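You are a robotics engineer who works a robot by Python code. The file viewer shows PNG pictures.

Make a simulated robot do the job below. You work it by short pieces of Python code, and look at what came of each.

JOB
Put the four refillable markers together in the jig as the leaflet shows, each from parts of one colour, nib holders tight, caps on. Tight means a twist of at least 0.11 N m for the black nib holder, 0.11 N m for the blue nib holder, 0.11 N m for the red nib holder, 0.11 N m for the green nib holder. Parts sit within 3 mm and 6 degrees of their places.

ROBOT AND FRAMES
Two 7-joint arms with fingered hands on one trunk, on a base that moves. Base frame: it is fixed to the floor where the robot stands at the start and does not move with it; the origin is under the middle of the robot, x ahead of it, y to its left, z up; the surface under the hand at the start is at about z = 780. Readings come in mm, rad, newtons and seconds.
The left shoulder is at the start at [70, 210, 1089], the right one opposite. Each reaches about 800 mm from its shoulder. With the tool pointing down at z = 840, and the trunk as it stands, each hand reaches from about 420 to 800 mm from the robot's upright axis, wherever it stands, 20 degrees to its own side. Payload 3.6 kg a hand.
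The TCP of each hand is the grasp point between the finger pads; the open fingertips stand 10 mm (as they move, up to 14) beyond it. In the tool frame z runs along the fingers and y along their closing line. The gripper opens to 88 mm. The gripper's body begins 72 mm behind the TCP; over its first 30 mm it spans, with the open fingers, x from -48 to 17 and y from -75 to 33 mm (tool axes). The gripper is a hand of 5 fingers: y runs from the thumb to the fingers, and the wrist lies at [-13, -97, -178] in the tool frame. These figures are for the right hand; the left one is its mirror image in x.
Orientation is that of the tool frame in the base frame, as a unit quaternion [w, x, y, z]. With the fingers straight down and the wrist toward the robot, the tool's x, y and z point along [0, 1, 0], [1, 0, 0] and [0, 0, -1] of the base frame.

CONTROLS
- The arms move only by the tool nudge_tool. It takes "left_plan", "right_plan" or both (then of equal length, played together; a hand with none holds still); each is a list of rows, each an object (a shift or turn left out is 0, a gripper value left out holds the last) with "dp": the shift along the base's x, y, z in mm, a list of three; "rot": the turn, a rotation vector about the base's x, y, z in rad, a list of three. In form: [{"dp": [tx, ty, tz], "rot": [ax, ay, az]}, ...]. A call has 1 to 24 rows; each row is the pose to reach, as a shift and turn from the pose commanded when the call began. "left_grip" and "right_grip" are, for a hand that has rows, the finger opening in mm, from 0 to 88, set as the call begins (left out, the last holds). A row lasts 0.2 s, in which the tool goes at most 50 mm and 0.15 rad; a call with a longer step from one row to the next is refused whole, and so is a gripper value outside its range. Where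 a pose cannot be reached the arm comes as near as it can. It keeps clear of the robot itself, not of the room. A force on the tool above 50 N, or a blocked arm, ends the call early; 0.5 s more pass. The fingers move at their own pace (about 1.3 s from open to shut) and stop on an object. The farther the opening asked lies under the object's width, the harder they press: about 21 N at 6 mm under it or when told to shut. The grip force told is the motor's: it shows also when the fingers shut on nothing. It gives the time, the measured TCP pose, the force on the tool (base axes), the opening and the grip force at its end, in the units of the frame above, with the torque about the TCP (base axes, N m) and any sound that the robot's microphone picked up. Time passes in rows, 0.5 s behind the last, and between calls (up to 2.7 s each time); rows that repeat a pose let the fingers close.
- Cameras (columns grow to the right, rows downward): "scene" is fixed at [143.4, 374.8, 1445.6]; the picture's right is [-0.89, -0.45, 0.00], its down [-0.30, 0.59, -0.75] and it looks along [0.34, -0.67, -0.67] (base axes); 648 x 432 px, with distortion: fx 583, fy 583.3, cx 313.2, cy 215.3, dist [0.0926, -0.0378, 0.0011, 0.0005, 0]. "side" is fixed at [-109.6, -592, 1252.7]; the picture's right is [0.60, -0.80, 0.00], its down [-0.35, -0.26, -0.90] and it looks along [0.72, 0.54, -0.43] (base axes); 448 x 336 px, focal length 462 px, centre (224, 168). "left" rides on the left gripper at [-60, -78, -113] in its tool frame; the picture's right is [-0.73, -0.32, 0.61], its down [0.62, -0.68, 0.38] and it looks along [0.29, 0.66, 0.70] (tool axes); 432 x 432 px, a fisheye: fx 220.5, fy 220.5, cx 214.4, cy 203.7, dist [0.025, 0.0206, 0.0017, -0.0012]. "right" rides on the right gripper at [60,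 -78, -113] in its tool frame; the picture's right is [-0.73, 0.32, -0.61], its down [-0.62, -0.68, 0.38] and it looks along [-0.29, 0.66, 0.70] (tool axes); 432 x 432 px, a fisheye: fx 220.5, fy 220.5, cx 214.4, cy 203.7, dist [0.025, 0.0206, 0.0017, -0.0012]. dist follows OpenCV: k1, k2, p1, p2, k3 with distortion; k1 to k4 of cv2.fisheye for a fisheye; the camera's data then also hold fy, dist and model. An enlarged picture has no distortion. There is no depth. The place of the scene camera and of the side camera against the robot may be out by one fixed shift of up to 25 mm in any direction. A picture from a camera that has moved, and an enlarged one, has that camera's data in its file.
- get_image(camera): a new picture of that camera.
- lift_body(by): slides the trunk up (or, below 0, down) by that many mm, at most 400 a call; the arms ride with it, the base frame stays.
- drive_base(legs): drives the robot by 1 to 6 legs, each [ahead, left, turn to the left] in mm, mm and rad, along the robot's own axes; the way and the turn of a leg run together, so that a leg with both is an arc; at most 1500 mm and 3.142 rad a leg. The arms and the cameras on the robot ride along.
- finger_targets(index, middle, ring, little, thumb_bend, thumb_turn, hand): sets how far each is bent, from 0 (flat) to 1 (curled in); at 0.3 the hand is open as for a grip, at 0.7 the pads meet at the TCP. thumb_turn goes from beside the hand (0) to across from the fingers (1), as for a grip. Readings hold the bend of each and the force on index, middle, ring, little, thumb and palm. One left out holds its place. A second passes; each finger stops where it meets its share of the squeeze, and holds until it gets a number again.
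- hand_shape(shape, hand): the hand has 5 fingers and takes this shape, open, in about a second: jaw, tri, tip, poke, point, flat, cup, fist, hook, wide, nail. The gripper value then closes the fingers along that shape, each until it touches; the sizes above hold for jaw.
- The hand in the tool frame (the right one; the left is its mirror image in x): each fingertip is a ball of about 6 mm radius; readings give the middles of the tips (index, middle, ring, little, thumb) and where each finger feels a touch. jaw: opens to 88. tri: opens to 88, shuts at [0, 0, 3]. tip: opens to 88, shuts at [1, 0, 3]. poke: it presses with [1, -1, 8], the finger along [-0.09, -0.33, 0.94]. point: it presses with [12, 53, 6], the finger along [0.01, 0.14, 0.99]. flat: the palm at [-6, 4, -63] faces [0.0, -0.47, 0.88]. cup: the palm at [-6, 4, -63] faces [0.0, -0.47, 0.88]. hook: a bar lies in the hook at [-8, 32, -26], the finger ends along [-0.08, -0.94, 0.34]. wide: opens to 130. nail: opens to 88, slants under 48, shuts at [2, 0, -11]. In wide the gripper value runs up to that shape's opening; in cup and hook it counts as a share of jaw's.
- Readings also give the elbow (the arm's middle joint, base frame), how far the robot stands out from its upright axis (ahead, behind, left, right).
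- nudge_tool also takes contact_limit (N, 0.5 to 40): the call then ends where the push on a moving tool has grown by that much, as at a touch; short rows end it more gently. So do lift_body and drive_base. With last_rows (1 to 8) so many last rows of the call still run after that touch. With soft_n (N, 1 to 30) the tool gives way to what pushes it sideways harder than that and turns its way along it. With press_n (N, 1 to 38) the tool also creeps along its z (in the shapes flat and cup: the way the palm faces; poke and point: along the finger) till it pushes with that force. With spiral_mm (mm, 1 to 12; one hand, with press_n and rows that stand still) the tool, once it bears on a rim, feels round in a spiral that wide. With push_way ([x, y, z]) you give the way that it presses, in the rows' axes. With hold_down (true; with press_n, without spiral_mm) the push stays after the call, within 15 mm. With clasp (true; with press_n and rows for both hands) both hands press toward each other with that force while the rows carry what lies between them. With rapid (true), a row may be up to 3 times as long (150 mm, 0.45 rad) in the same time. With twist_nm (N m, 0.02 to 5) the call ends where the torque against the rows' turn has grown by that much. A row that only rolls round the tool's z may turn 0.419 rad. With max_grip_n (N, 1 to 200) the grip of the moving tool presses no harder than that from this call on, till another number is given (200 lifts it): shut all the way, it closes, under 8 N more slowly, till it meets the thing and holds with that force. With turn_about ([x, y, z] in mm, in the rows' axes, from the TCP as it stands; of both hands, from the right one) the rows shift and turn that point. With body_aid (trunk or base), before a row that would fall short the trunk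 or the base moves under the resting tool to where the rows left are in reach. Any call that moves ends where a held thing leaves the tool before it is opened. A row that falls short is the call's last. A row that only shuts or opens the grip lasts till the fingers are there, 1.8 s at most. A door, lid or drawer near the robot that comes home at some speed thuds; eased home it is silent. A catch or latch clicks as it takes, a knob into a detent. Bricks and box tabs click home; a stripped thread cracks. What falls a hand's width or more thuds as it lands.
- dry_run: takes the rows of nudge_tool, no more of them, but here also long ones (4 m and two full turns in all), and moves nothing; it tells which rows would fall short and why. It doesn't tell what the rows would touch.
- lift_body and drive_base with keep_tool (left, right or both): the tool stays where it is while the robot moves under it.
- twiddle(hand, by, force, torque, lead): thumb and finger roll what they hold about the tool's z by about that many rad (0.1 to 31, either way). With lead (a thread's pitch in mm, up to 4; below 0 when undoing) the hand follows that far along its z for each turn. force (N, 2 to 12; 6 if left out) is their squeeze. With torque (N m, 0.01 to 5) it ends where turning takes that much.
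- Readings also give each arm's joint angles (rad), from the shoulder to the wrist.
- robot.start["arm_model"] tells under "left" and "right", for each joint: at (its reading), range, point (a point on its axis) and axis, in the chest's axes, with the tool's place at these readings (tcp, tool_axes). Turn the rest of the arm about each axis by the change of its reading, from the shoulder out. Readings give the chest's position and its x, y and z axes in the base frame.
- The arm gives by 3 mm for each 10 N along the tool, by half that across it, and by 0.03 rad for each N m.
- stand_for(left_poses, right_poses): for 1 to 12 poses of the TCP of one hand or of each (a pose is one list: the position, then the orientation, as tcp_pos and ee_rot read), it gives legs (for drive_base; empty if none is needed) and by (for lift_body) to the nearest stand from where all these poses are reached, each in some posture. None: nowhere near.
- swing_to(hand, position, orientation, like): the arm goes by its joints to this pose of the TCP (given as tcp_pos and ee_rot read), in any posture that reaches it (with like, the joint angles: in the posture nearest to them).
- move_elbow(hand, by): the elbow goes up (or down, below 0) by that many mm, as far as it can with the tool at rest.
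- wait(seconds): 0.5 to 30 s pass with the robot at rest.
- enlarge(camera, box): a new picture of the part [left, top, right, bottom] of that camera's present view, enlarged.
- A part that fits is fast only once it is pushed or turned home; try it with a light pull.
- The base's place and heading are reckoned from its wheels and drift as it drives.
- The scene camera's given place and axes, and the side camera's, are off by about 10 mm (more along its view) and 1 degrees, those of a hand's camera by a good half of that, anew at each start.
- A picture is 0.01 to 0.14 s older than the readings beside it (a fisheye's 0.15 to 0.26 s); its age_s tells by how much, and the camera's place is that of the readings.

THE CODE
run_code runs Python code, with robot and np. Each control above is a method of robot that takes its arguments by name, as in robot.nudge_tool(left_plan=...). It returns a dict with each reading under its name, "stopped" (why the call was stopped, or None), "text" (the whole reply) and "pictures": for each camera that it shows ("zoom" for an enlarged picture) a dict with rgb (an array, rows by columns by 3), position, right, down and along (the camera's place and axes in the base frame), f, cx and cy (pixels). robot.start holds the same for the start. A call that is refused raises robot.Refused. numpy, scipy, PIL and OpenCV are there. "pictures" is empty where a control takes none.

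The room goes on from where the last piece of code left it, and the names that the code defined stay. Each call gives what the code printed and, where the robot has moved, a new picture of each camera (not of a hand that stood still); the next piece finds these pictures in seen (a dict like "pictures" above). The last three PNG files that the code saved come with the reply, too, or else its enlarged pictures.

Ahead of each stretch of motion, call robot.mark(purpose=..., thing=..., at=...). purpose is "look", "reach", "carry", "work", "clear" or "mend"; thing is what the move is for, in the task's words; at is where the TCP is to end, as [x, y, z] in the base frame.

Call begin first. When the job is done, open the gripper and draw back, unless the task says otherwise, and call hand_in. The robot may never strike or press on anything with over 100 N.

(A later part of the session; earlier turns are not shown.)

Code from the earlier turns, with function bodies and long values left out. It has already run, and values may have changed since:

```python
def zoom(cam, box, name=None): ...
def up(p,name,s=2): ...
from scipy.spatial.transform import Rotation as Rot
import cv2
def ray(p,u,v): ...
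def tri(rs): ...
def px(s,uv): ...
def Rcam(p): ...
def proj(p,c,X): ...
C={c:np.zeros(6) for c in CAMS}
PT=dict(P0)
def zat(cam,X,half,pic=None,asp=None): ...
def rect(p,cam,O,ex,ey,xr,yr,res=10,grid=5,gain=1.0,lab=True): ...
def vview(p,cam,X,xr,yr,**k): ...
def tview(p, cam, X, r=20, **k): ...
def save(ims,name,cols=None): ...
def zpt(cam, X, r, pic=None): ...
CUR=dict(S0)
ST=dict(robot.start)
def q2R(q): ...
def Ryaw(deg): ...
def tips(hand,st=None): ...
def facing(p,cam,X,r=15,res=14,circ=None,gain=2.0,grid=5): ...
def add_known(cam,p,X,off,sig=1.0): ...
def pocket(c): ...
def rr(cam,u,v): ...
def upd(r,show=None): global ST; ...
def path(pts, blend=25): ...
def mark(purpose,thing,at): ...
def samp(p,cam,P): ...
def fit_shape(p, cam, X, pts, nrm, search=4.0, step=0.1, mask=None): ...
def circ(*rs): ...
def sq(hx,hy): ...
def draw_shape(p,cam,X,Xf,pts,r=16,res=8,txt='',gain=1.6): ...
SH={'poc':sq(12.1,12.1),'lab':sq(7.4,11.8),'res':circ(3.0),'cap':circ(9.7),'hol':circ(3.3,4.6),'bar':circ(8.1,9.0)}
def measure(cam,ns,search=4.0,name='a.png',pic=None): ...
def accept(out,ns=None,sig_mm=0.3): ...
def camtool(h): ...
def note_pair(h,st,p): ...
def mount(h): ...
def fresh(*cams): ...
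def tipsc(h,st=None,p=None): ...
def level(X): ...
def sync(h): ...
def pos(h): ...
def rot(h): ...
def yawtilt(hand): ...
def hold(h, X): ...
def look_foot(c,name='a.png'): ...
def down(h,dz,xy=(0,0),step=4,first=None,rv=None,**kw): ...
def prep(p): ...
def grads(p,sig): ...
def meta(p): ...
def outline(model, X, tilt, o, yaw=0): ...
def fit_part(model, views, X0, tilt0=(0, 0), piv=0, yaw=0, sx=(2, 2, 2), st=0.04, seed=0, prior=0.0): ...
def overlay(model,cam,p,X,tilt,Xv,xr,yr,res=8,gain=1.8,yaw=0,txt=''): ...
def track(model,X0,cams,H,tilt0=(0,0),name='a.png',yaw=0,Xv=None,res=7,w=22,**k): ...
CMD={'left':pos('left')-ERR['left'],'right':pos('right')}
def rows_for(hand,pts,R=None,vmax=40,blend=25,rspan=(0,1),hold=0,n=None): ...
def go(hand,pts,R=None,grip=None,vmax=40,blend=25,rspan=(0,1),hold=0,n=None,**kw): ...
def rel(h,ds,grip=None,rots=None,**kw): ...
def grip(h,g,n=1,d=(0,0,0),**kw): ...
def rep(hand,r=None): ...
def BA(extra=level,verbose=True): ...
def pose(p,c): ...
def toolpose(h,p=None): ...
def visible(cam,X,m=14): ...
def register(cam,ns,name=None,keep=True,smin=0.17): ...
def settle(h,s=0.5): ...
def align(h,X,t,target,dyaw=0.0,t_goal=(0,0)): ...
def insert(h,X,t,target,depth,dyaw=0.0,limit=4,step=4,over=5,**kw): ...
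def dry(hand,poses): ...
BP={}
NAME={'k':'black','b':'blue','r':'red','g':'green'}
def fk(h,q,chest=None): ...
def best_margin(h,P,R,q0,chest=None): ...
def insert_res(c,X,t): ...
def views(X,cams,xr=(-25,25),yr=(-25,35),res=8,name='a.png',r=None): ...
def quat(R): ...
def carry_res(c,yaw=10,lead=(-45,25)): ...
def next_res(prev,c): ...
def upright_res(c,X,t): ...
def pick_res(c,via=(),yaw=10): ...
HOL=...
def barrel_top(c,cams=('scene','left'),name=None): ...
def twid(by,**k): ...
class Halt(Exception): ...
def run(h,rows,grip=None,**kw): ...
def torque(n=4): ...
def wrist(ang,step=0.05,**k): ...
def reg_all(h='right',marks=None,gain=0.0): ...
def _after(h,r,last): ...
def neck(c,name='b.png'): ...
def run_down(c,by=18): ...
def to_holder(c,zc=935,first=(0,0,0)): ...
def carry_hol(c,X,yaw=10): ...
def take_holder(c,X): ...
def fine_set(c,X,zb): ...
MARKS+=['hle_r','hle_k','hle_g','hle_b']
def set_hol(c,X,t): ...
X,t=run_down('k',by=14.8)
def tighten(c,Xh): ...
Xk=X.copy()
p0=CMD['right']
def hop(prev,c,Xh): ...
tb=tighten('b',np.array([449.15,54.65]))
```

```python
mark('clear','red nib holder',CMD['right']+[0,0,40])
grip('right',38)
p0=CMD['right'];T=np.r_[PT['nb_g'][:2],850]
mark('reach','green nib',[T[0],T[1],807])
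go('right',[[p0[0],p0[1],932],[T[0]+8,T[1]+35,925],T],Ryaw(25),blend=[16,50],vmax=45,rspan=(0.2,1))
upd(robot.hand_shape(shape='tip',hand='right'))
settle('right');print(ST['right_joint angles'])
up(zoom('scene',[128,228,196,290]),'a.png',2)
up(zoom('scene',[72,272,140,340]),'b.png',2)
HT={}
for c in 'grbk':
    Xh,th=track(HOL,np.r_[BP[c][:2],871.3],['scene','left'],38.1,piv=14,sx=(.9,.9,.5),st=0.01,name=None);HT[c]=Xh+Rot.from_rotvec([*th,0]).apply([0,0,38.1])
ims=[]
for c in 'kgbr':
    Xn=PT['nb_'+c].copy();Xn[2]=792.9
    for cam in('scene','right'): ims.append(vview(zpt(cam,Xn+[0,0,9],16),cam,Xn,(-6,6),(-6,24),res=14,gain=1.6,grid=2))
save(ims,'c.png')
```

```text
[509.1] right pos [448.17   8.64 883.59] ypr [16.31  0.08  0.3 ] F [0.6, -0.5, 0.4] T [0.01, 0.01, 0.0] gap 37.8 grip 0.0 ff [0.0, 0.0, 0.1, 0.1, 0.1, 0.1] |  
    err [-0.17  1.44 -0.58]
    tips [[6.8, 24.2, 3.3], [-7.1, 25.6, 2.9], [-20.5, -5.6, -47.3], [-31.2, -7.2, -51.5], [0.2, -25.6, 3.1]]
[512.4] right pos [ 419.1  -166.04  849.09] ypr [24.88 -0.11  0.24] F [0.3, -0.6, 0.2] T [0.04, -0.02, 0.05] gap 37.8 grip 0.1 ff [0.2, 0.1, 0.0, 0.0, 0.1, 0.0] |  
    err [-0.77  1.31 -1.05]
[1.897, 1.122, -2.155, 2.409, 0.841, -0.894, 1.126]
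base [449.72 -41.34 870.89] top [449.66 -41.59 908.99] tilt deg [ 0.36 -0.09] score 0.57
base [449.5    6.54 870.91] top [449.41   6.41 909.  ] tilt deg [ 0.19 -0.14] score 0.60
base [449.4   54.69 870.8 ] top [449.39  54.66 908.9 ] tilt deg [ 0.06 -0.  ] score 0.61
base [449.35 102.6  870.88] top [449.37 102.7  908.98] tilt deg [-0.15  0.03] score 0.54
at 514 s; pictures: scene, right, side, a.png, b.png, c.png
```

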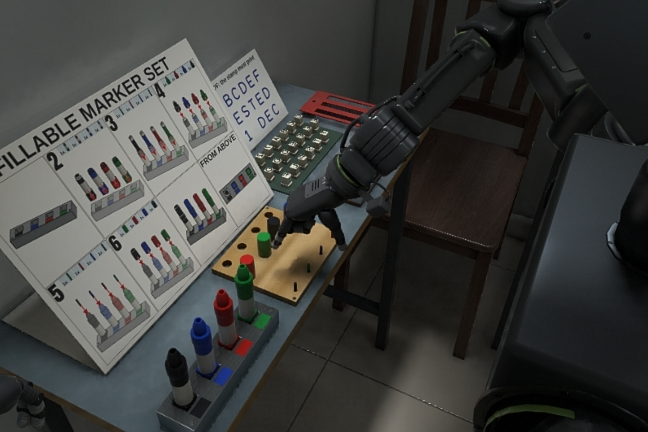

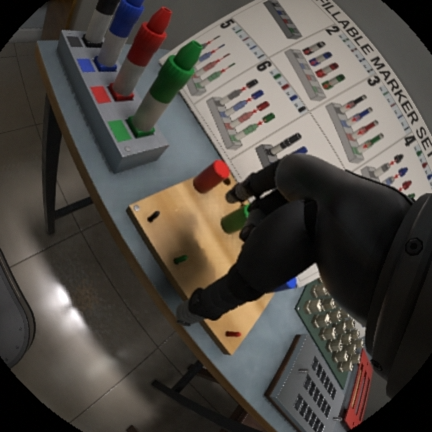

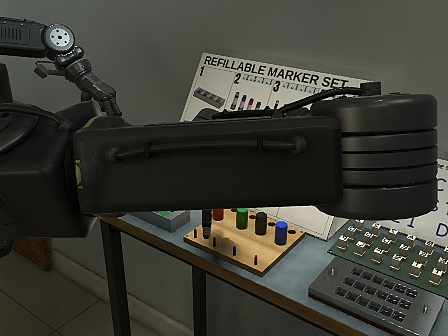

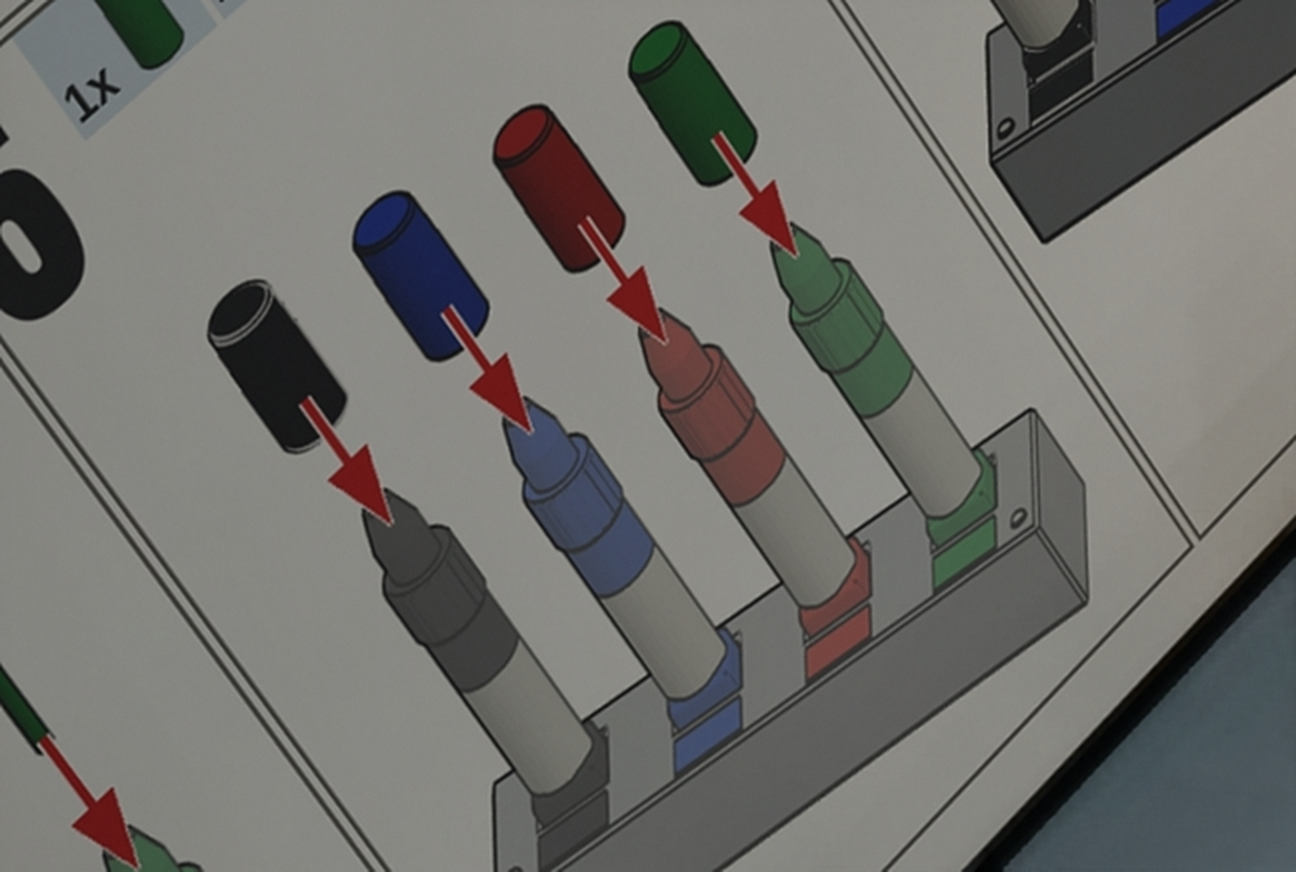

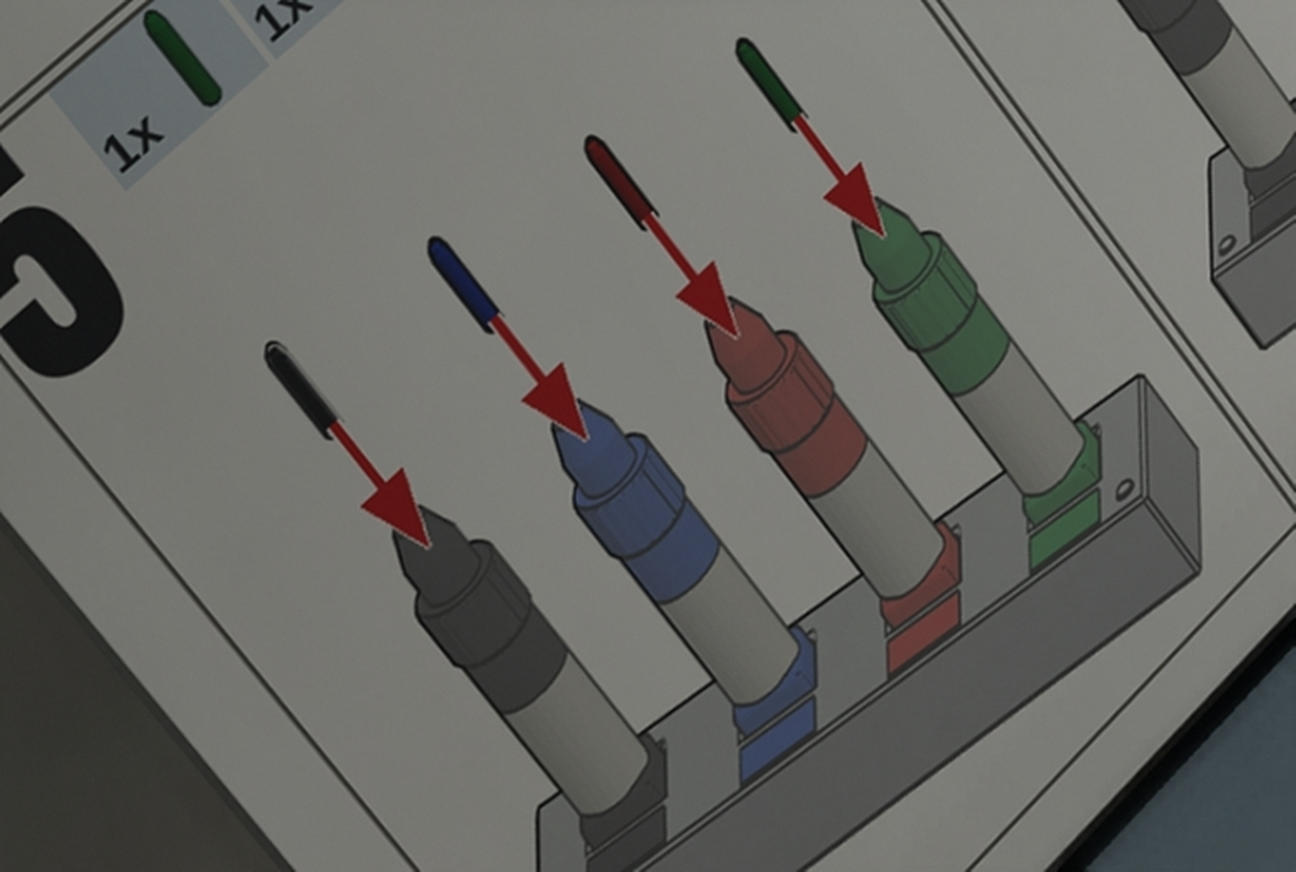

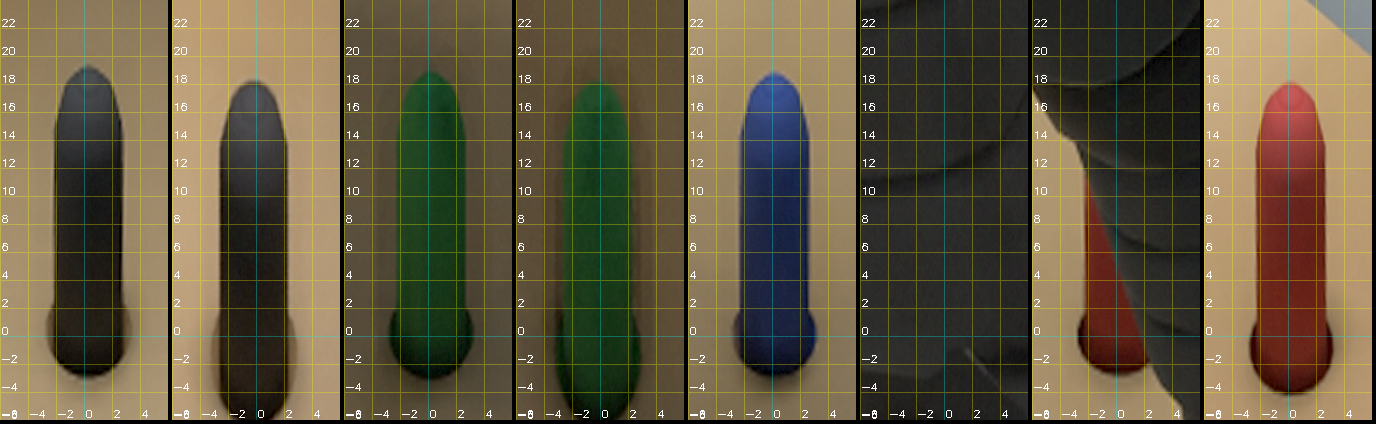

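```python
NL=28.6
NIB=[('sil',2.4,1.5,2.4,NL-5,14),('sil',2.35,NL-4.5,1.5,NL-1.3,3),('ring',2.3,0.3,75,7)]
NIB_IN=[('sil',2.4,12,2.4,NL-5,10),('sil',2.35,NL-4.5,1.5,NL-1.3,3),('ring',2.95,10.5,90,8)]
reg_all(gain=0.3)
NP={}
for c in 'kg r'.replace(' ',''):
    X,t=track(NIB_IN,np.r_[PT['nb_'+c][:2],782.4],['scene','right','side'],NL,piv=18,sx=(.4,.4,.15),st=0.004,name=None,prior=0.002);NP[c]=X+Rot.from_rotvec([*t,0]).apply([0,0,21])
X,t=track(NIB_IN,np.r_[PT['nb_b'][:2],782.4],['scene','side'],NL,piv=18,sx=(.4,.4,.15),st=0.004,name=None,prior=0.002);NP['b']=X+Rot.from_rotvec([*t,0]).apply([0,0,21])
YN=25
def pinch_target(c): return np.r_[NP[c][:2],806.5]-Ryaw(YN).apply([0.4,-0.3,0])
def look_pinch(c):
    settle('right');reg_all(gain=0.3)
    q=hold('right',NP[c]);print('nib in tool',q,'tips',ST['right_fingertips'][0],ST['right_fingertips'][4])
    ims=[]
    for cam in('right','scene','side'):
        p=zpt(cam,NP[c],26);im=vview(p,cam,NP[c],(-24,24),(-20,22),res=9,gain=1.8)
        o,_=pose(p,C[cam]);h=NP[c]-o;h[2]=0;h/=np.linalg.norm(h);ex=np.array([h[1],-h[0],0])
        for P in tipsc('right')[[0,4]]:
            Q=o+(P-o)*(((NP[c]-o)@h)/((P-o)@h))-NP[c];cv2.circle(im,(int((Q@ex+24)*9),int((22-Q[2])*9)),3,(255,0,255),-1)
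        ims.append(im)
    save(ims,'b.png')
T=pinch_target('g')+[0,0,1.5]
go('right',[T],Ryaw(YN),grip=18,n=7)
look_pinch('g');print(ST['right_joint angles'])
```

```text
reg left [ 0.21 -0.17 -0.16] [0.01 0.03 0.  ] {'lab_k': 0.1, 'lab_b': 0.1, 'lab_r': 0.1, 'lab_g': 0.1}
reg right [ 1.14  0.22 -0.23] [ 0.04 -0.01  0.1 ] {'lab_k': 0.1, 'lab_b': 0.1, 'lab_r': 0.2, 'lab_g': 0.0, 'hle_r': 0.1}
   true [ 419.64 -166.74  849.83] true-cmd [-0.03  1.04 -0.17]
base [ 419.6  -124.93  782.49] top [ 419.61 -124.95  811.09] tilt deg [0.03 0.02] score 0.87
base [ 419.61 -168.02  782.6 ] top [ 419.62 -168.01  811.2 ] tilt deg [-0.02  0.03] score 0.72
base [ 419.71 -254.02  782.49] top [ 419.71 -254.    811.09] tilt deg [-0.02  0.  ] score 0.65
base [ 419.64 -210.97  782.49] top [ 419.65 -210.96  811.09] tilt deg [-0.02  0.  ] score 0.85
[515.7] right pos [ 419.21 -168.17  807.9 ] ypr [25.38 -0.28 -0.1 ] F [0.7, 0.6, -0.2] T [-0.02, 0.01, -0.02] gap 14.8 grip 0.1 ff [1.5, 0.0, 0.0, 0.0, 1.5, 0.0] |  
    err [-1.3   0.17  0.1 ]
reg left [ 0.27 -0.05 -0.32] [ 0.03  0.02 -0.02] {'lab_k': 0.1, 'lab_b': 0.0, 'lab_r': 0.1, 'lab_g': 0.1}
reg right [ 0.54 -0.86 -0.24] [0.02 0.05 0.04] {'lab_b': 0.1, 'lab_r': 0.1, 'lab_g': 0.1, 'hle_r': 0.0}
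   true [ 419.72 -167.72  808.78] true-cmd [-0.34  0.53  0.78]
nib in tool [-0.2  -0.24  5.18] tips [-0.1, 15.9, 3.4] [0.8, -17.5, 3.1]
[1.763, 1.096, -2.168, 2.367, 0.672, -0.86, 1.187]
at 516 s; pictures: scene, right, side, b.png
```

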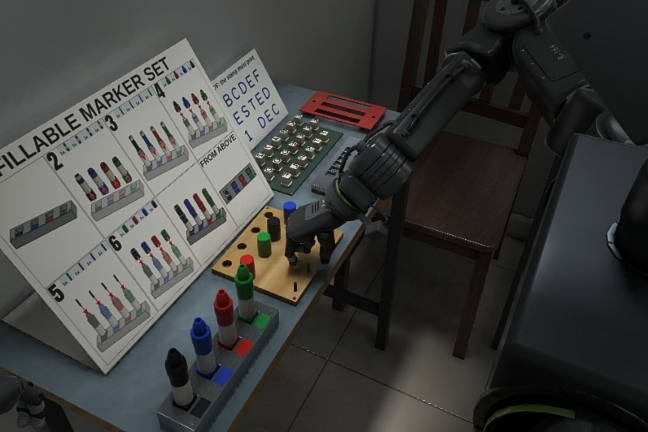

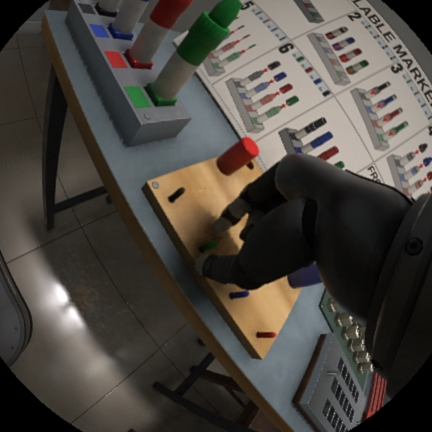

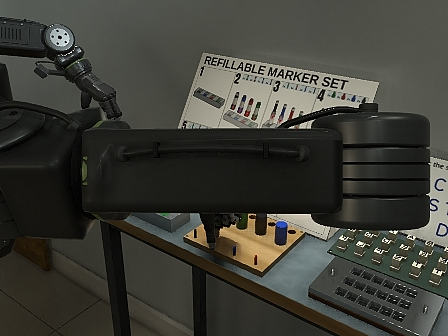

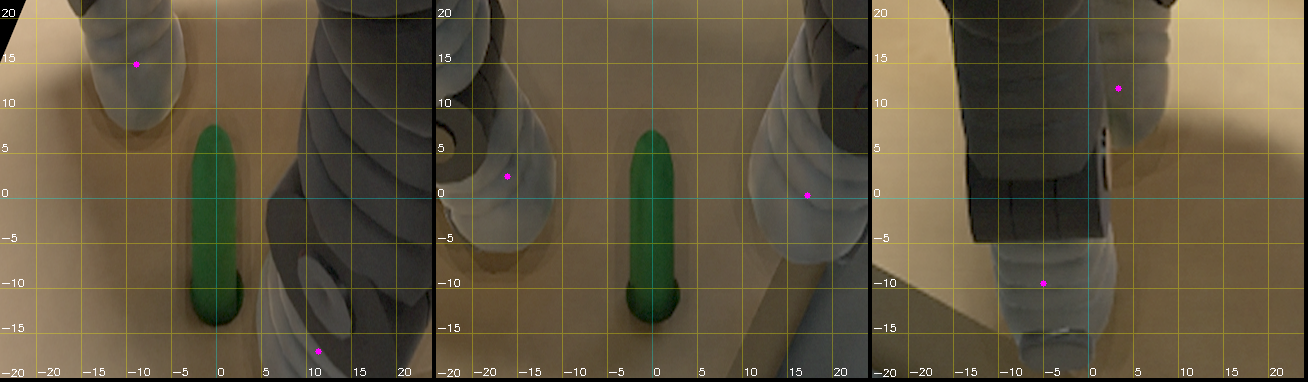

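```python
def take_nib(c):
    d=pinch_target(c)-pos('right');print('d',d)
    if np.linalg.norm(d)>0.6: rel('right',[d*0.9],grip=13)
    grip('right',0,max_grip_n=6)
    settle('right');reg_all(gain=0.3);rep('right');print(ST['right_fingertips'])
    X,t=track(NIB_IN,NP[c]-[0,0,21],['right','scene'],NL,piv=18,sx=(.6,.6,.3),st=0.04,name='b.png',w=18,res=12)
    return X,t
X,t=take_nib('g')
```

```text
d [ 0.34 -0.53 -2.28]
[517.1] right pos [ 420.81 -168.94  805.95] ypr [25.39 -0.33 -0.3 ] F [-0.5, -0.4, -0.6] T [0.01, 0.02, -0.03] gap 11.8 grip 5.9 ff [5.4, 0.0, 0.0, 0.1, 5.1, 0.0] |  
    err [ 0.59  0.05 -0.6 ]
[517.9] right pos [ 420.82 -169.01  806.24] ypr [25.39 -0.33 -0.29] F [-0.6, 0.6, 0.3] T [0.0, 0.01, 0.02] gap 8.9 grip 6.0 ff [2.9, 0.1, 0.1, 0.0, 2.9, 0.0] |  
    err [ 0.54 -0.04 -0.31]
    tips [[1.7, 5.9, 1.8], [-6.5, -3.1, -48.0], [-21.2, -4.6, -54.1], [-30.5, -4.5, -57.6], [1.8, -6.8, 1.3]]
reg left [ 0.2  -0.01 -0.27] [ 0.04  0.02 -0.01] {'lab_k': 0.1, 'lab_b': 0.0, 'lab_r': 0.0, 'lab_g': 0.1}
reg right [ 0.32 -0.45 -0.19] [ 0.05 -0.04  0.16] {'lab_b': 0.1, 'lab_r': 0.1, 'lab_g': 0.1, 'hle_r': 0.1}
   true [ 421.08 -168.61  806.47] true-cmd [ 0.82 -0.04  0.29]
[518.4] right pos [ 421.08 -168.61  806.47] ypr [25.32 -0.32 -0.13] F [0.1, -1.3, 0.1] T [0.01, 0.01, -0.02] gap 9.7 grip 5.8 ff [3.3, 0.0, 0.0, 0.1, 3.3, 0.0] |  
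[[1.7, 5.9, 1.8], [-7.4, -2.2, -48.8], [-21.2, -3.7, -55.5], [-31.6, -5.5, -59.3], [1.8, -6.8, 1.3]]
base [ 418.91 -168.59  783.02] top [ 419.5  -165.72  811.47] tilt deg [-5.76  1.18] score 0.48
at 518 s; pictures: scene, right, side, b.png
```

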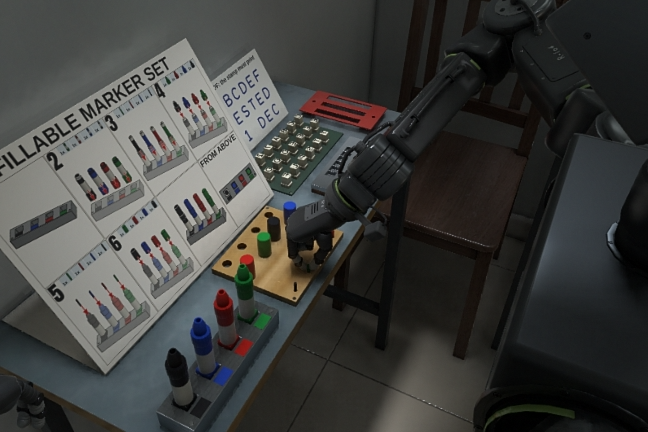

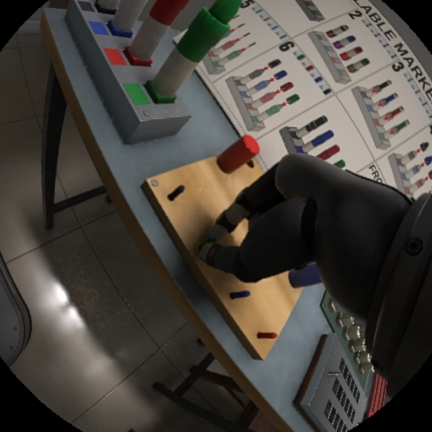

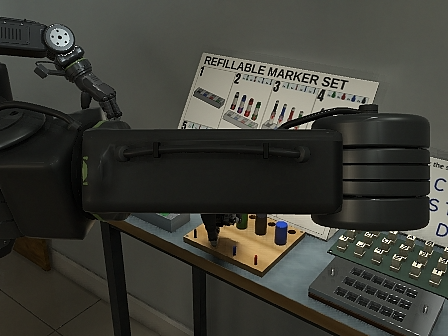

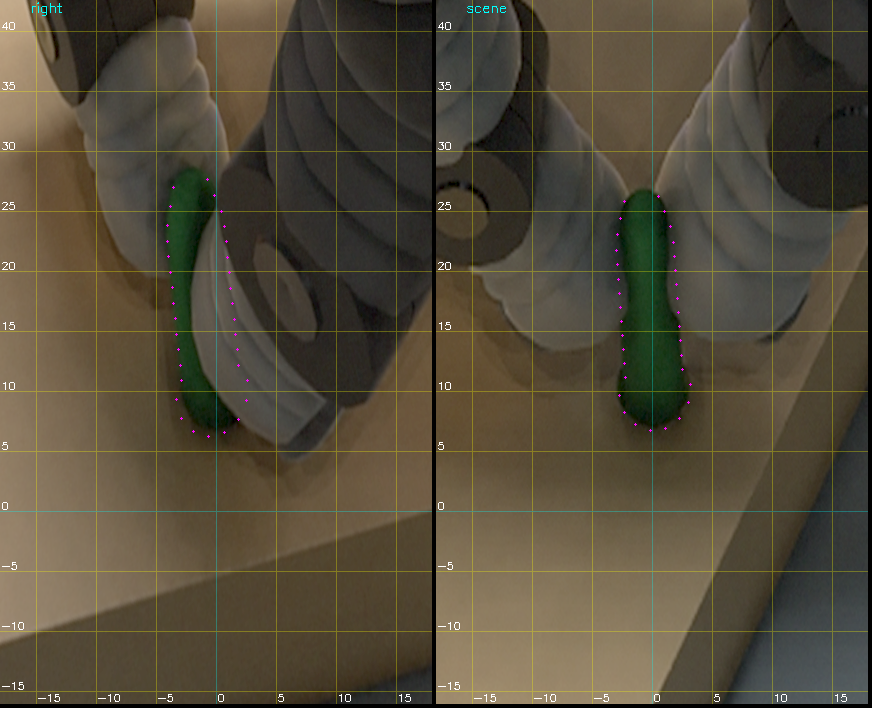

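```python
def carry_nib(c,X,t,yaw=10):
    tgt=HT[c]+[0,0,6]
    rv,d=align('right',X,t,tgt,dyaw=yaw-yawtilt('right')[0]);Rt=Rot.from_rotvec(rv)*rot('right');T=pos('right')+d
    p0=CMD['right'];zc=950 if c=='g' else 958
    mark('carry',NAME[c]+' nib',T-[0,0,20])
    go('right',[[p0[0],p0[1],zc],[T[0],T[1],zc],T],Rt,blend=[70,14],rspan=(0.15,0.85),vmax=38)
    settle('right');reg_all();rep('right');print(ST['right_fingertips'])
    F=tgt+pos('right')-T
    X,t=track(NIB,F,['right','scene','left'],NL,piv=21,sx=(.8,.8,.7),st=0.06,name=None)
    X,t=track(NIB,X,['right','scene','left'],NL,tilt0=t,piv=15,sx=(.4,.4,.4),st=0.02,w=16,res=13,Xv=tgt);print('holder',HT[c])
    return X,t
X,t=carry_nib('g',X,t)
```

```text
[520.8] right pos [439.38 -85.44 949.57] ypr [10.66 -1.96  4.69] F [-1.0, -1.0, 0.6] T [0.0, 0.02, -0.03] gap 0.3 grip 5.7 ff [0.1, 0.0, 0.0, 0.0, 0.0, 0.1] | stopped in row 10 (right hand): the held thing left the tool ['heard: thud']
    err [0. 0. 0.]
Traceback (most recent call last):
  File "code87", line 13, in <module>
    X,t=carry_nib('g',X,t)
        ~~~~~~~~~^^^^^^^^^
  File "code87", line 7, in carry_nib
    go('right',[[p0[0],p0[1],zc],[T[0],T[1],zc],T],Rt,blend=[70,14],rspan=(0.15,0.85),vmax=38)
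    ~~^^^^^^^^^^^^^^^^^^^^^^^^^^^^^^^^^^^^^^^^^^^^^^^^^^^^^^^^^^^^^^^^^^^^^^^^^^^^^^^^^^^^^^^^
  File "code27", line 35, in go
    return run(hand,rows_for(hand,pts,R,vmax,blend,rspan,hold,n),grip,**kw)
  File "code65", line 8, in run
    if (r.get('stopped') and not any(k in kw for k in('contact_limit','twist_nm','press_n'))) or 'out of reach' in r['text']: raise Halt(r.get('stopped'))
                                                                                                                              ^^^^^^^^^^^^^^^^^^^^^^^^^^^^
Halt: stopped in row 10 (right hand): the held thing left the tool; the commanded pose is now the measured one
at 521 s; pictures: scene, right, side
```

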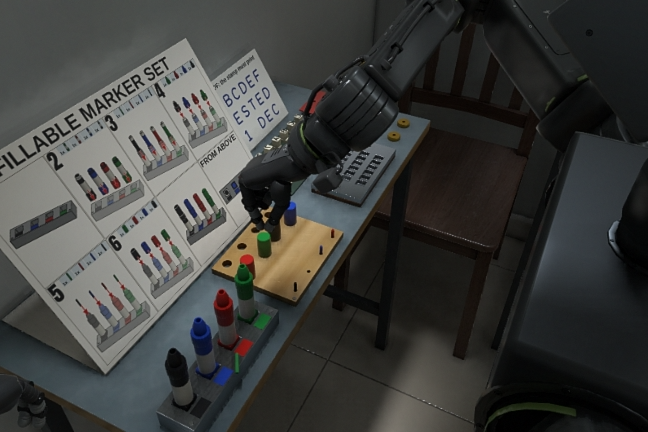

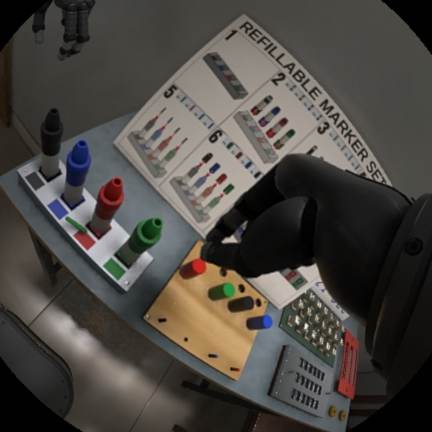

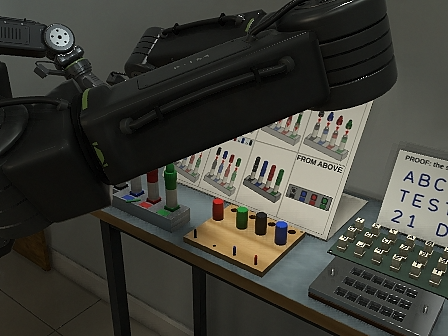

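```python
r=settle('right',2.0);rep('right',r);print(ST['right_fingertips'])
up(zoom('scene',[170,300,320,432]),'a.png',2)
up(zoom('left',[250,50,370,180]),'b.png',2)
```

```text
[524.1] right pos [440.25 -84.57 949.4 ] ypr [10.76 -1.84  4.53] F [0.1, -0.2, -0.9] T [0.01, -0.02, 0.03] gap 0.3 grip 5.5 ff [0.0, 0.0, 0.0, 0.0, 0.1, 0.0] |  ['heard: thud']
[[2.8, 1.6, 3.1], [-6.4, -1.5, -49.0], [-22.3, -3.3, -55.0], [-31.0, -4.9, -58.3], [0.2, -5.4, 1.8]]
at 524 s; pictures: scene, side, a.png, b.png
```

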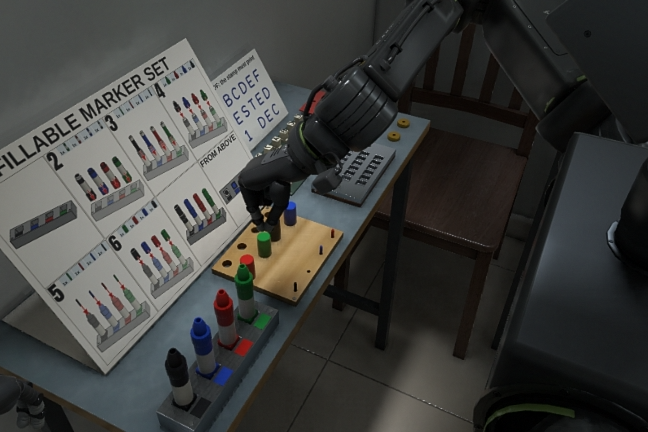

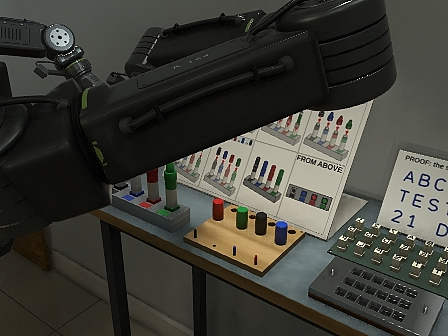

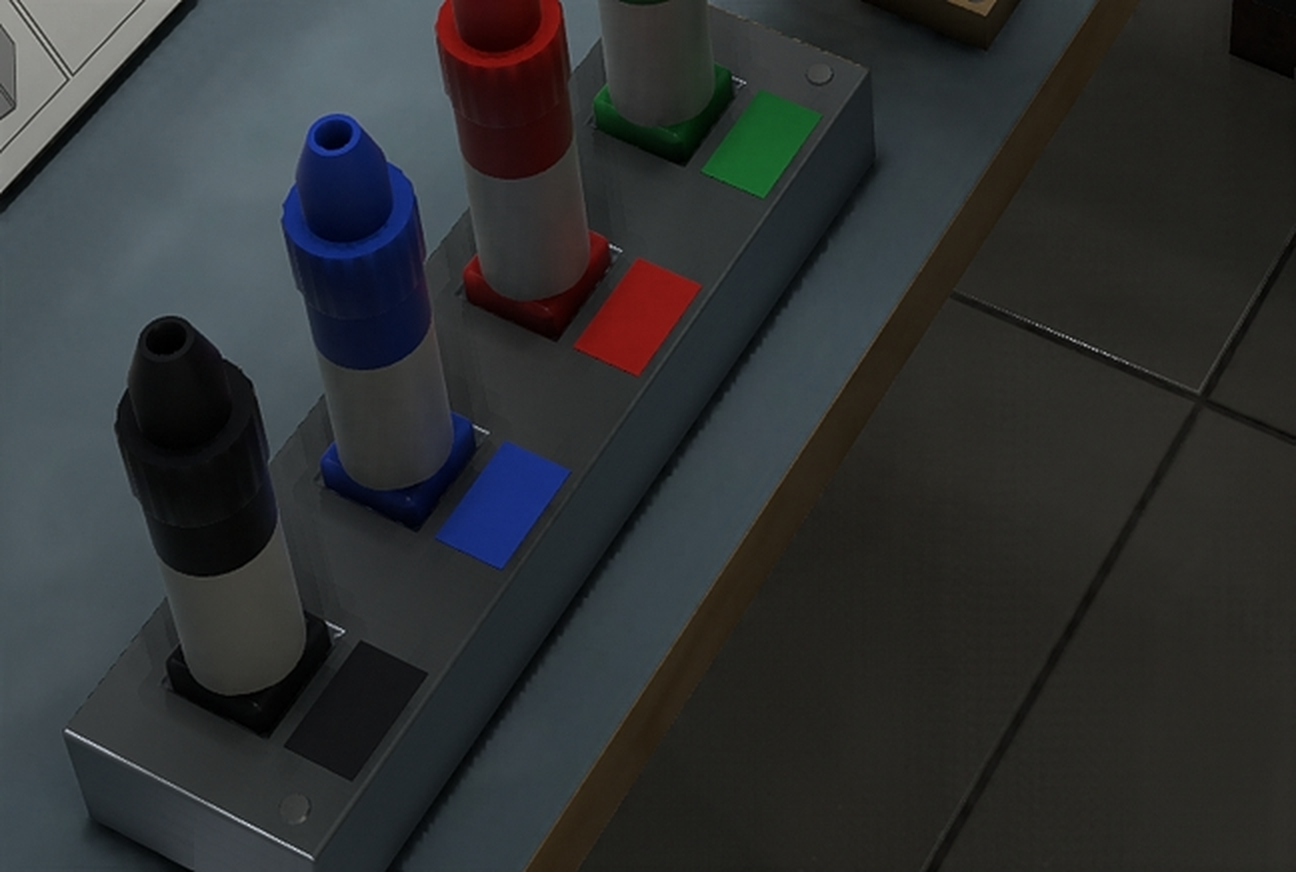

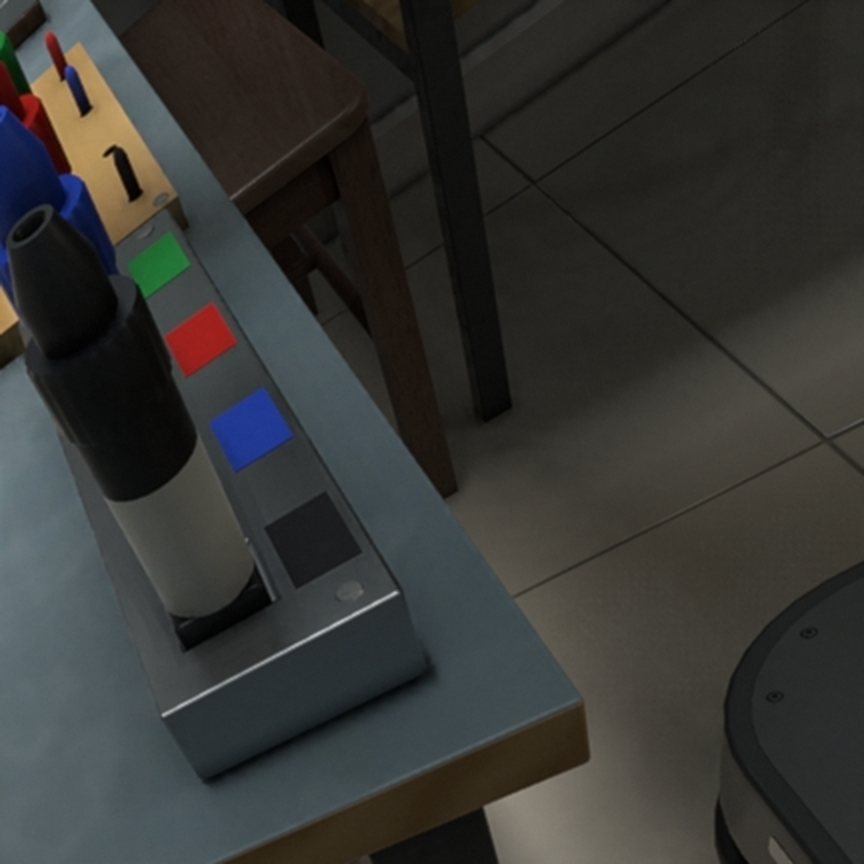

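```python
def green_blobs(p):
    a=cv2.GaussianBlur(p['rgb'].astype(np.float32),(0,0),1.0)
    m=((a[...,1]>1.35*a[...,0]+3)&(a[...,1]>1.25*a[...,2]+3)).astype(np.uint8)
    n,l,st,ce=cv2.connectedComponentsWithStats(m)
    return [(ce[i],st[i,4]) for i in range(1,n) if st[i,4]>=6]
def wray(p,cam,u,v):
    o,R=pose(p,C[cam]);d=R@np.array([(u-p['cx'])/p['f'],(v-p['cy'])/p['f'],1]);return o,d/np.linalg.norm(d)
FOUND=[]
def scan(cam,u0,v0,u1,v1,s=72):
    for u in range(u0,u1,s-6):
        for v in range(v0,v1,s-6):
            h,w=CUR[cam]['rgb'].shape[:2]
            try: p=zoom(cam,[u,v,min(u+s,w),min(v+s,h)])
            except Exception as e: continue
            for ce,ar in green_blobs(p):
                o,d=wray(p,cam,*ce)
                if d[2]<-0.2:
                    Xf=o+d*(2.5-o[2])/d[2];Xt=o+d*(790-o[2])/d[2]
                    ontable=385<Xt[0]<760 and -560<Xt[1]<165
                    if not ontable: FOUND.append((cam,p,ce,ar,Xf));print(cam,(u,v),ce,ar,'floor',Xf)
scan('left',200,60,432,432);scan('right',0,90,260,432);scan('scene',240,200,560,432)
save([cv2.resize(CUR[c]['rgb'],None,fx=1.6,fy=1.6) for c in('left','right')],'a.png')
```

```text
left (332, 126) [105.1  380.19] 88 floor [ 325.39 -146.37    2.5 ]
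left (332, 192) [109.16  76.6 ] 99 floor [ 325.52 -146.28    2.5 ]
right (66, 288) [130.97 285.83] 138 floor [ 319.57 -142.52    2.5 ]
right (132, 90) [302.31  68.72] 220 floor [2237.81  684.51    2.5 ]
right (198, 90) [421.6 312.8] 273 floor [3132.45 -335.52    2.5 ]
right (198, 90) [176.6  328.41] 706 floor [2220.54   31.57    2.5 ]
right (198, 90) [428.53 338.97] 32 floor [3054.44 -386.15    2.5 ]
right (198, 90) [376.15 356.52] 80 floor [2769.47 -305.29    2.5 ]
scene (504, 398) [590.86 229.57] 7 floor [ -97.58 -674.04    2.5 ]
at 524 s; pictures: a.png
```

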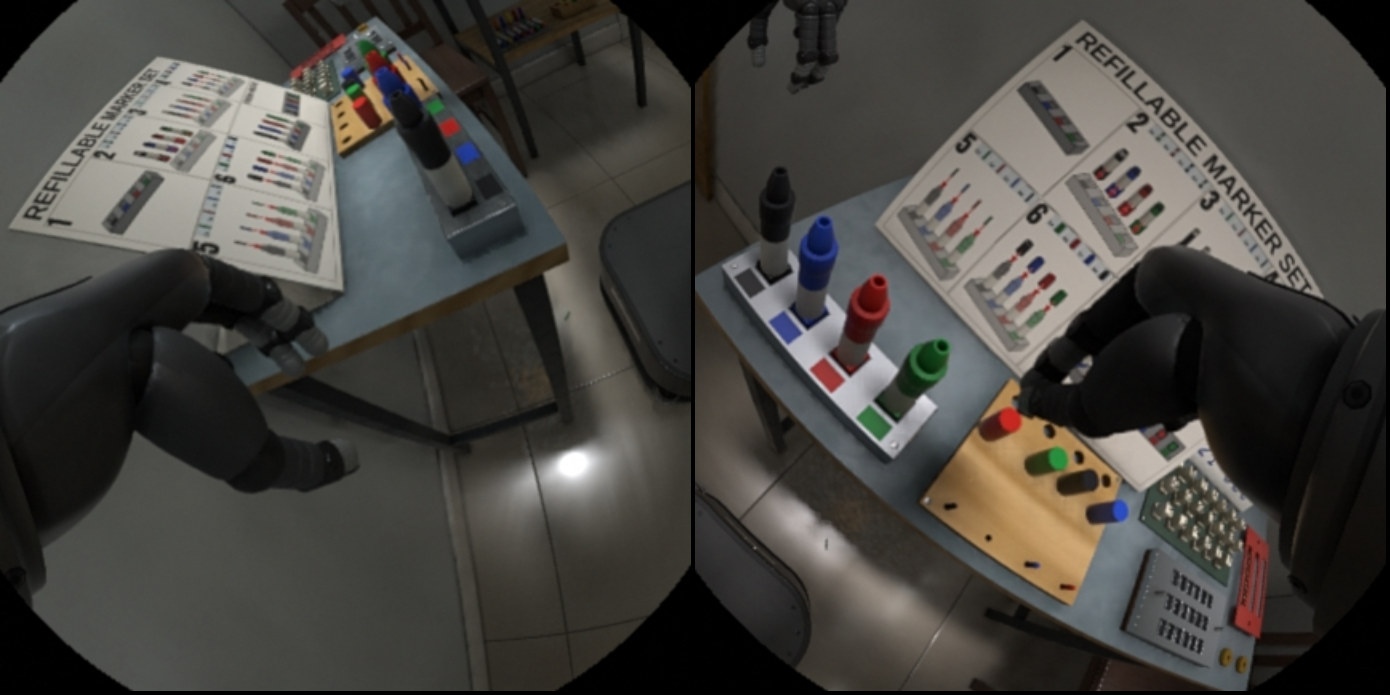

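```python
r=settle('right',1.0)
Xf=np.array([323,-145,2.4])
save([tview(zpt(c,Xf,60),c,Xf,35,res=8,gain=1.8) for c in('left','right')],'c.png')
YN=20
def pinch_target(c): return np.r_[NP[c][:2],806.8]-Ryaw(YN).apply([0,1.3,0])
T=pinch_target('r')+[0,0,1.5]
mark('reach','red nib',T)
upd(robot.hand_shape(shape='tri',hand='right'))
go('right',[T+[0,10,110],T],Ryaw(YN),grip=16,blend=70,vmax=36,rspan=(0,0.7))
def look_pinch(c):
    settle('right');reg_all(gain=0.3)
    q=hold('right',NP[c]);print('nib in tool',q,'tips',[ST['right_fingertips'][i] for i in(0,1,4)])
    ims=[]
    for cam in('right','scene','side'):
        p=zpt(cam,NP[c],26);im=vview(p,cam,NP[c],(-24,24),(-20,22),res=9,gain=1.8)
        o,_=pose(p,C[cam]);h=NP[c]-o;h[2]=0;h/=np.linalg.norm(h);ex=np.array([h[1],-h[0],0])
        for P in tipsc('right')[[0,1,4]]:
            Q=o+(P-o)*(((NP[c]-o)@h)/((P-o)@h))-NP[c];cv2.circle(im,(int((Q@ex+24)*9),int((22-Q[2])*9)),3,(255,0,255),-1)
        ims.append(im)
    save(ims,'b.png')
SH['nbh']=circ(2.95);PT['nbh_g']=np.r_[NP['g'][:2],792.9];MARKS.append('nbh_g')
look_pinch('r');print(ST['right_joint angles'])
```

```text
[529.0] right pos [ 417.7  -253.05  807.96] ypr [19.98 -0.    0.06] F [-0.1, 0.0, 0.3] T [0.01, 0.0, 0.01] gap 16.9 grip 0.1 ff [0.0, 0.1, 0.0, 0.1, 0.0, 0.0] |  
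    err [-1.04  1.03  0.18]
reg left [ 0.95  1.31 -0.36] [-0.02  0.04  0.01] {'lab_k': 0.3, 'lab_b': 0.1, 'lab_r': 0.0, 'lab_g': 0.2}
reg right [ 0.77  0.2  -0.15] [0.01 0.01 0.1 ] {'lab_g': 0.1, 'hle_r': 0.0, 'nbh_g': 0.3}
   true [ 418.13 -253.97  808.36] true-cmd [-0.36  0.49  0.06]
nib in tool [-0.59  1.47  4.87] tips [[6.7, 14.2, 3.2], [-7.0, 14.2, 3.7], [-0.2, -15.3, 2.1]]
[1.787, 1.4, -2.18, 2.33, 0.799, -0.773, 0.895]
at 530 s; pictures: scene, right, side, c.png, b.png
```

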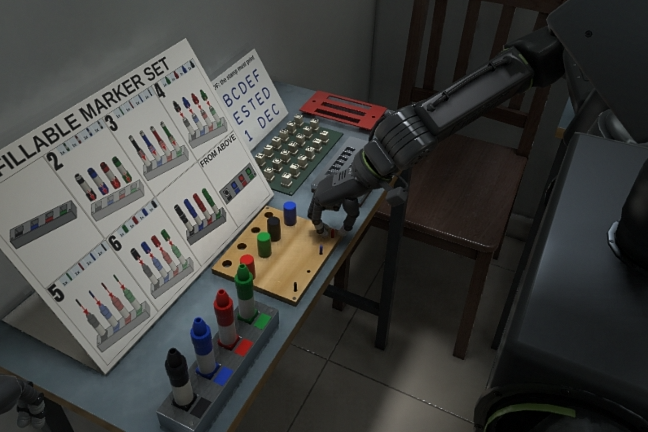

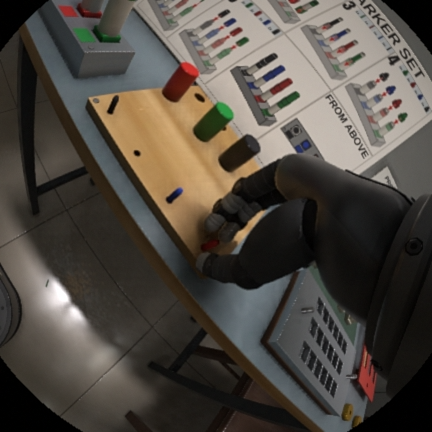

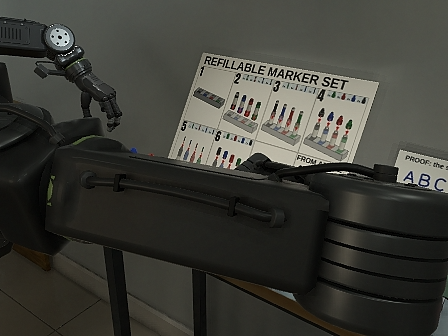

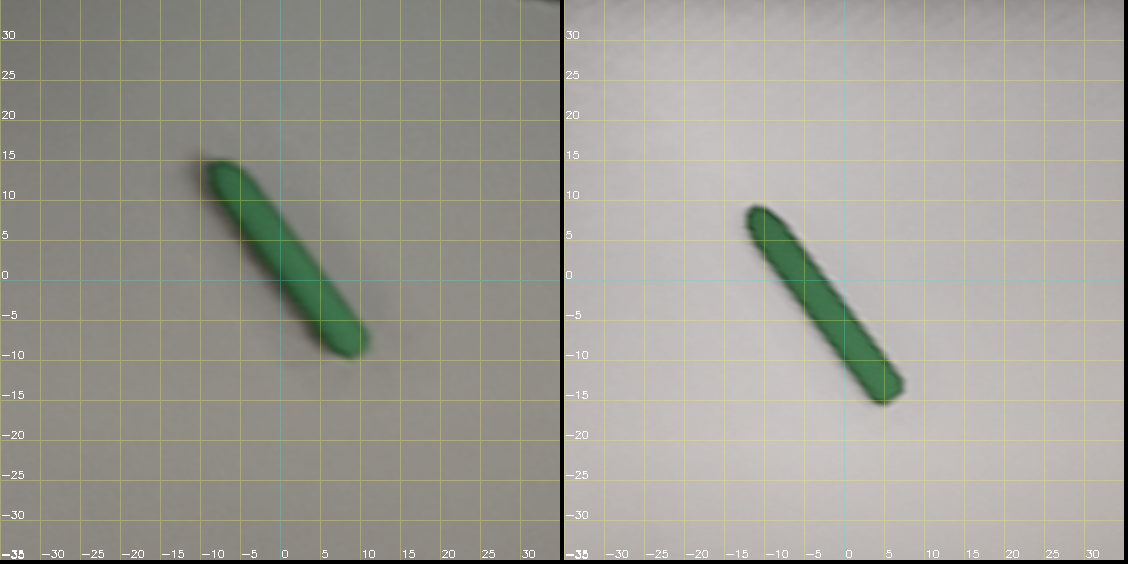

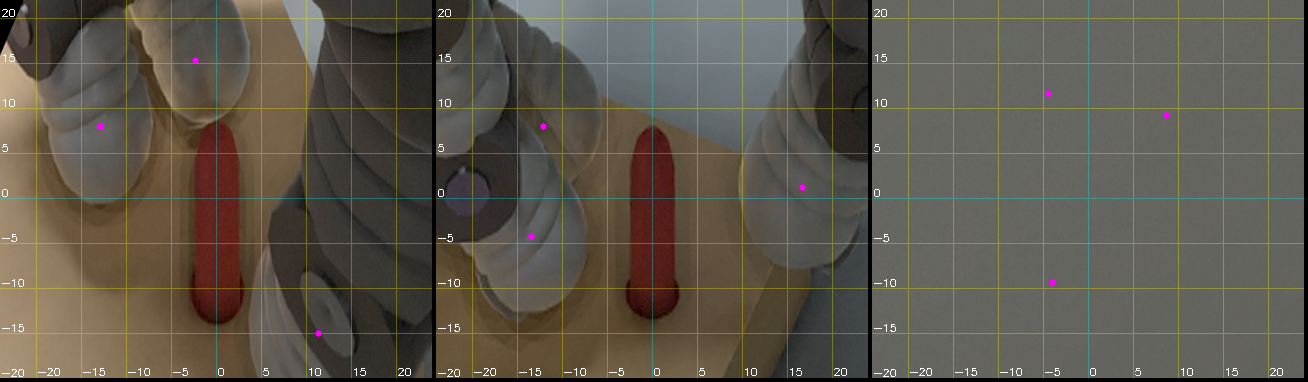

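```python
print(NP, HT, NL)
print(pos('right'), yawtilt('right'), CMD['right'])
```

```text
{'k': array([ 419.61, -124.94,  803.49]), 'g': array([ 419.62, -168.02,  803.6 ]), 'r': array([ 419.71, -254.01,  803.49]), 'b': array([ 419.64, -210.97,  803.49])} {'g': array([449.66, -41.59, 908.99]), 'r': array([449.41,   6.41, 909.  ]), 'b': array([449.39,  54.66, 908.9 ]), 'k': array([449.37, 102.7 , 908.98])} 28.6
[ 418.13 -253.97  808.36] [19.89 -0.02  0.12] [ 418.38 -254.31  808.32]
at 530 s; pictures: none, as the robot has not moved
```

```python
fresh()
print(ST['right_fingertips'], ST.get('right_gripper_opening'), [k for k in ST.keys()])
print(hold('right',NP['r']))
views(NP['r'],['right','scene','side'],xr=(-30,30),yr=(-20,40),res=7,name='a.png')
up(CUR['right'],'b.png',2)
up(CUR['scene'],'c.png',2)
```

```text
[[6.7, 14.2, 3.2], [-7.0, 14.2, 3.7], [-21.4, -6.7, -46.1], [-31.8, -7.3, -51.9], [-0.2, -15.3, 2.1]] None ['stopped', 'text', 'time_s', 'left_tcp_pos', 'left_ee_rot', 'left_force', 'left_wrist_torque', 'left_finger_gap', 'left_grip_force', 'left_shape', 'left_bend', 'left_finger forces', 'left_fingertips', 'left_joint angles', 'left_elbow', 'right_tcp_pos', 'right_ee_rot', 'right_force', 'right_wrist_torque', 'right_finger_gap', 'right_grip_force', 'right_shape', 'right_bend', 'right_finger forces', 'right_fingertips', 'right_joint angles', 'right_elbow', 'trunk travel left (down, up)', 'robot x, y, heading', 'stands out', 'chest position', 'chest axes', 'pictures', 'arm_model', "left joints allow a turn about the tool's z of", 'left_mean force', 'left_touch', 'right_mean force', 'stopped in row 10 (left hand)', 'stopped in row 6 (left hand)', 'stopped in row 11 (left hand)', "right joints allow a turn about the tool's z of", 'right_touch', 'right hand out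 of reach, approached as far as the arm can', 'stopped in row 12 (right hand)', 'fingers rolled', 'strokes', 'stopped in row 1 (right hand)', 'stopped in row 10 (right hand)', 'stopped in row 11 (right hand)', 'stopped in row 5 (right hand)', 'stopped in row 8 (right hand)', 'stopped in row 6 (right hand)', 'stopped in row 9 (right hand)', 'heard']
[-0.59  1.47  4.87]
at 530 s; pictures: a.png, b.png, c.png
```

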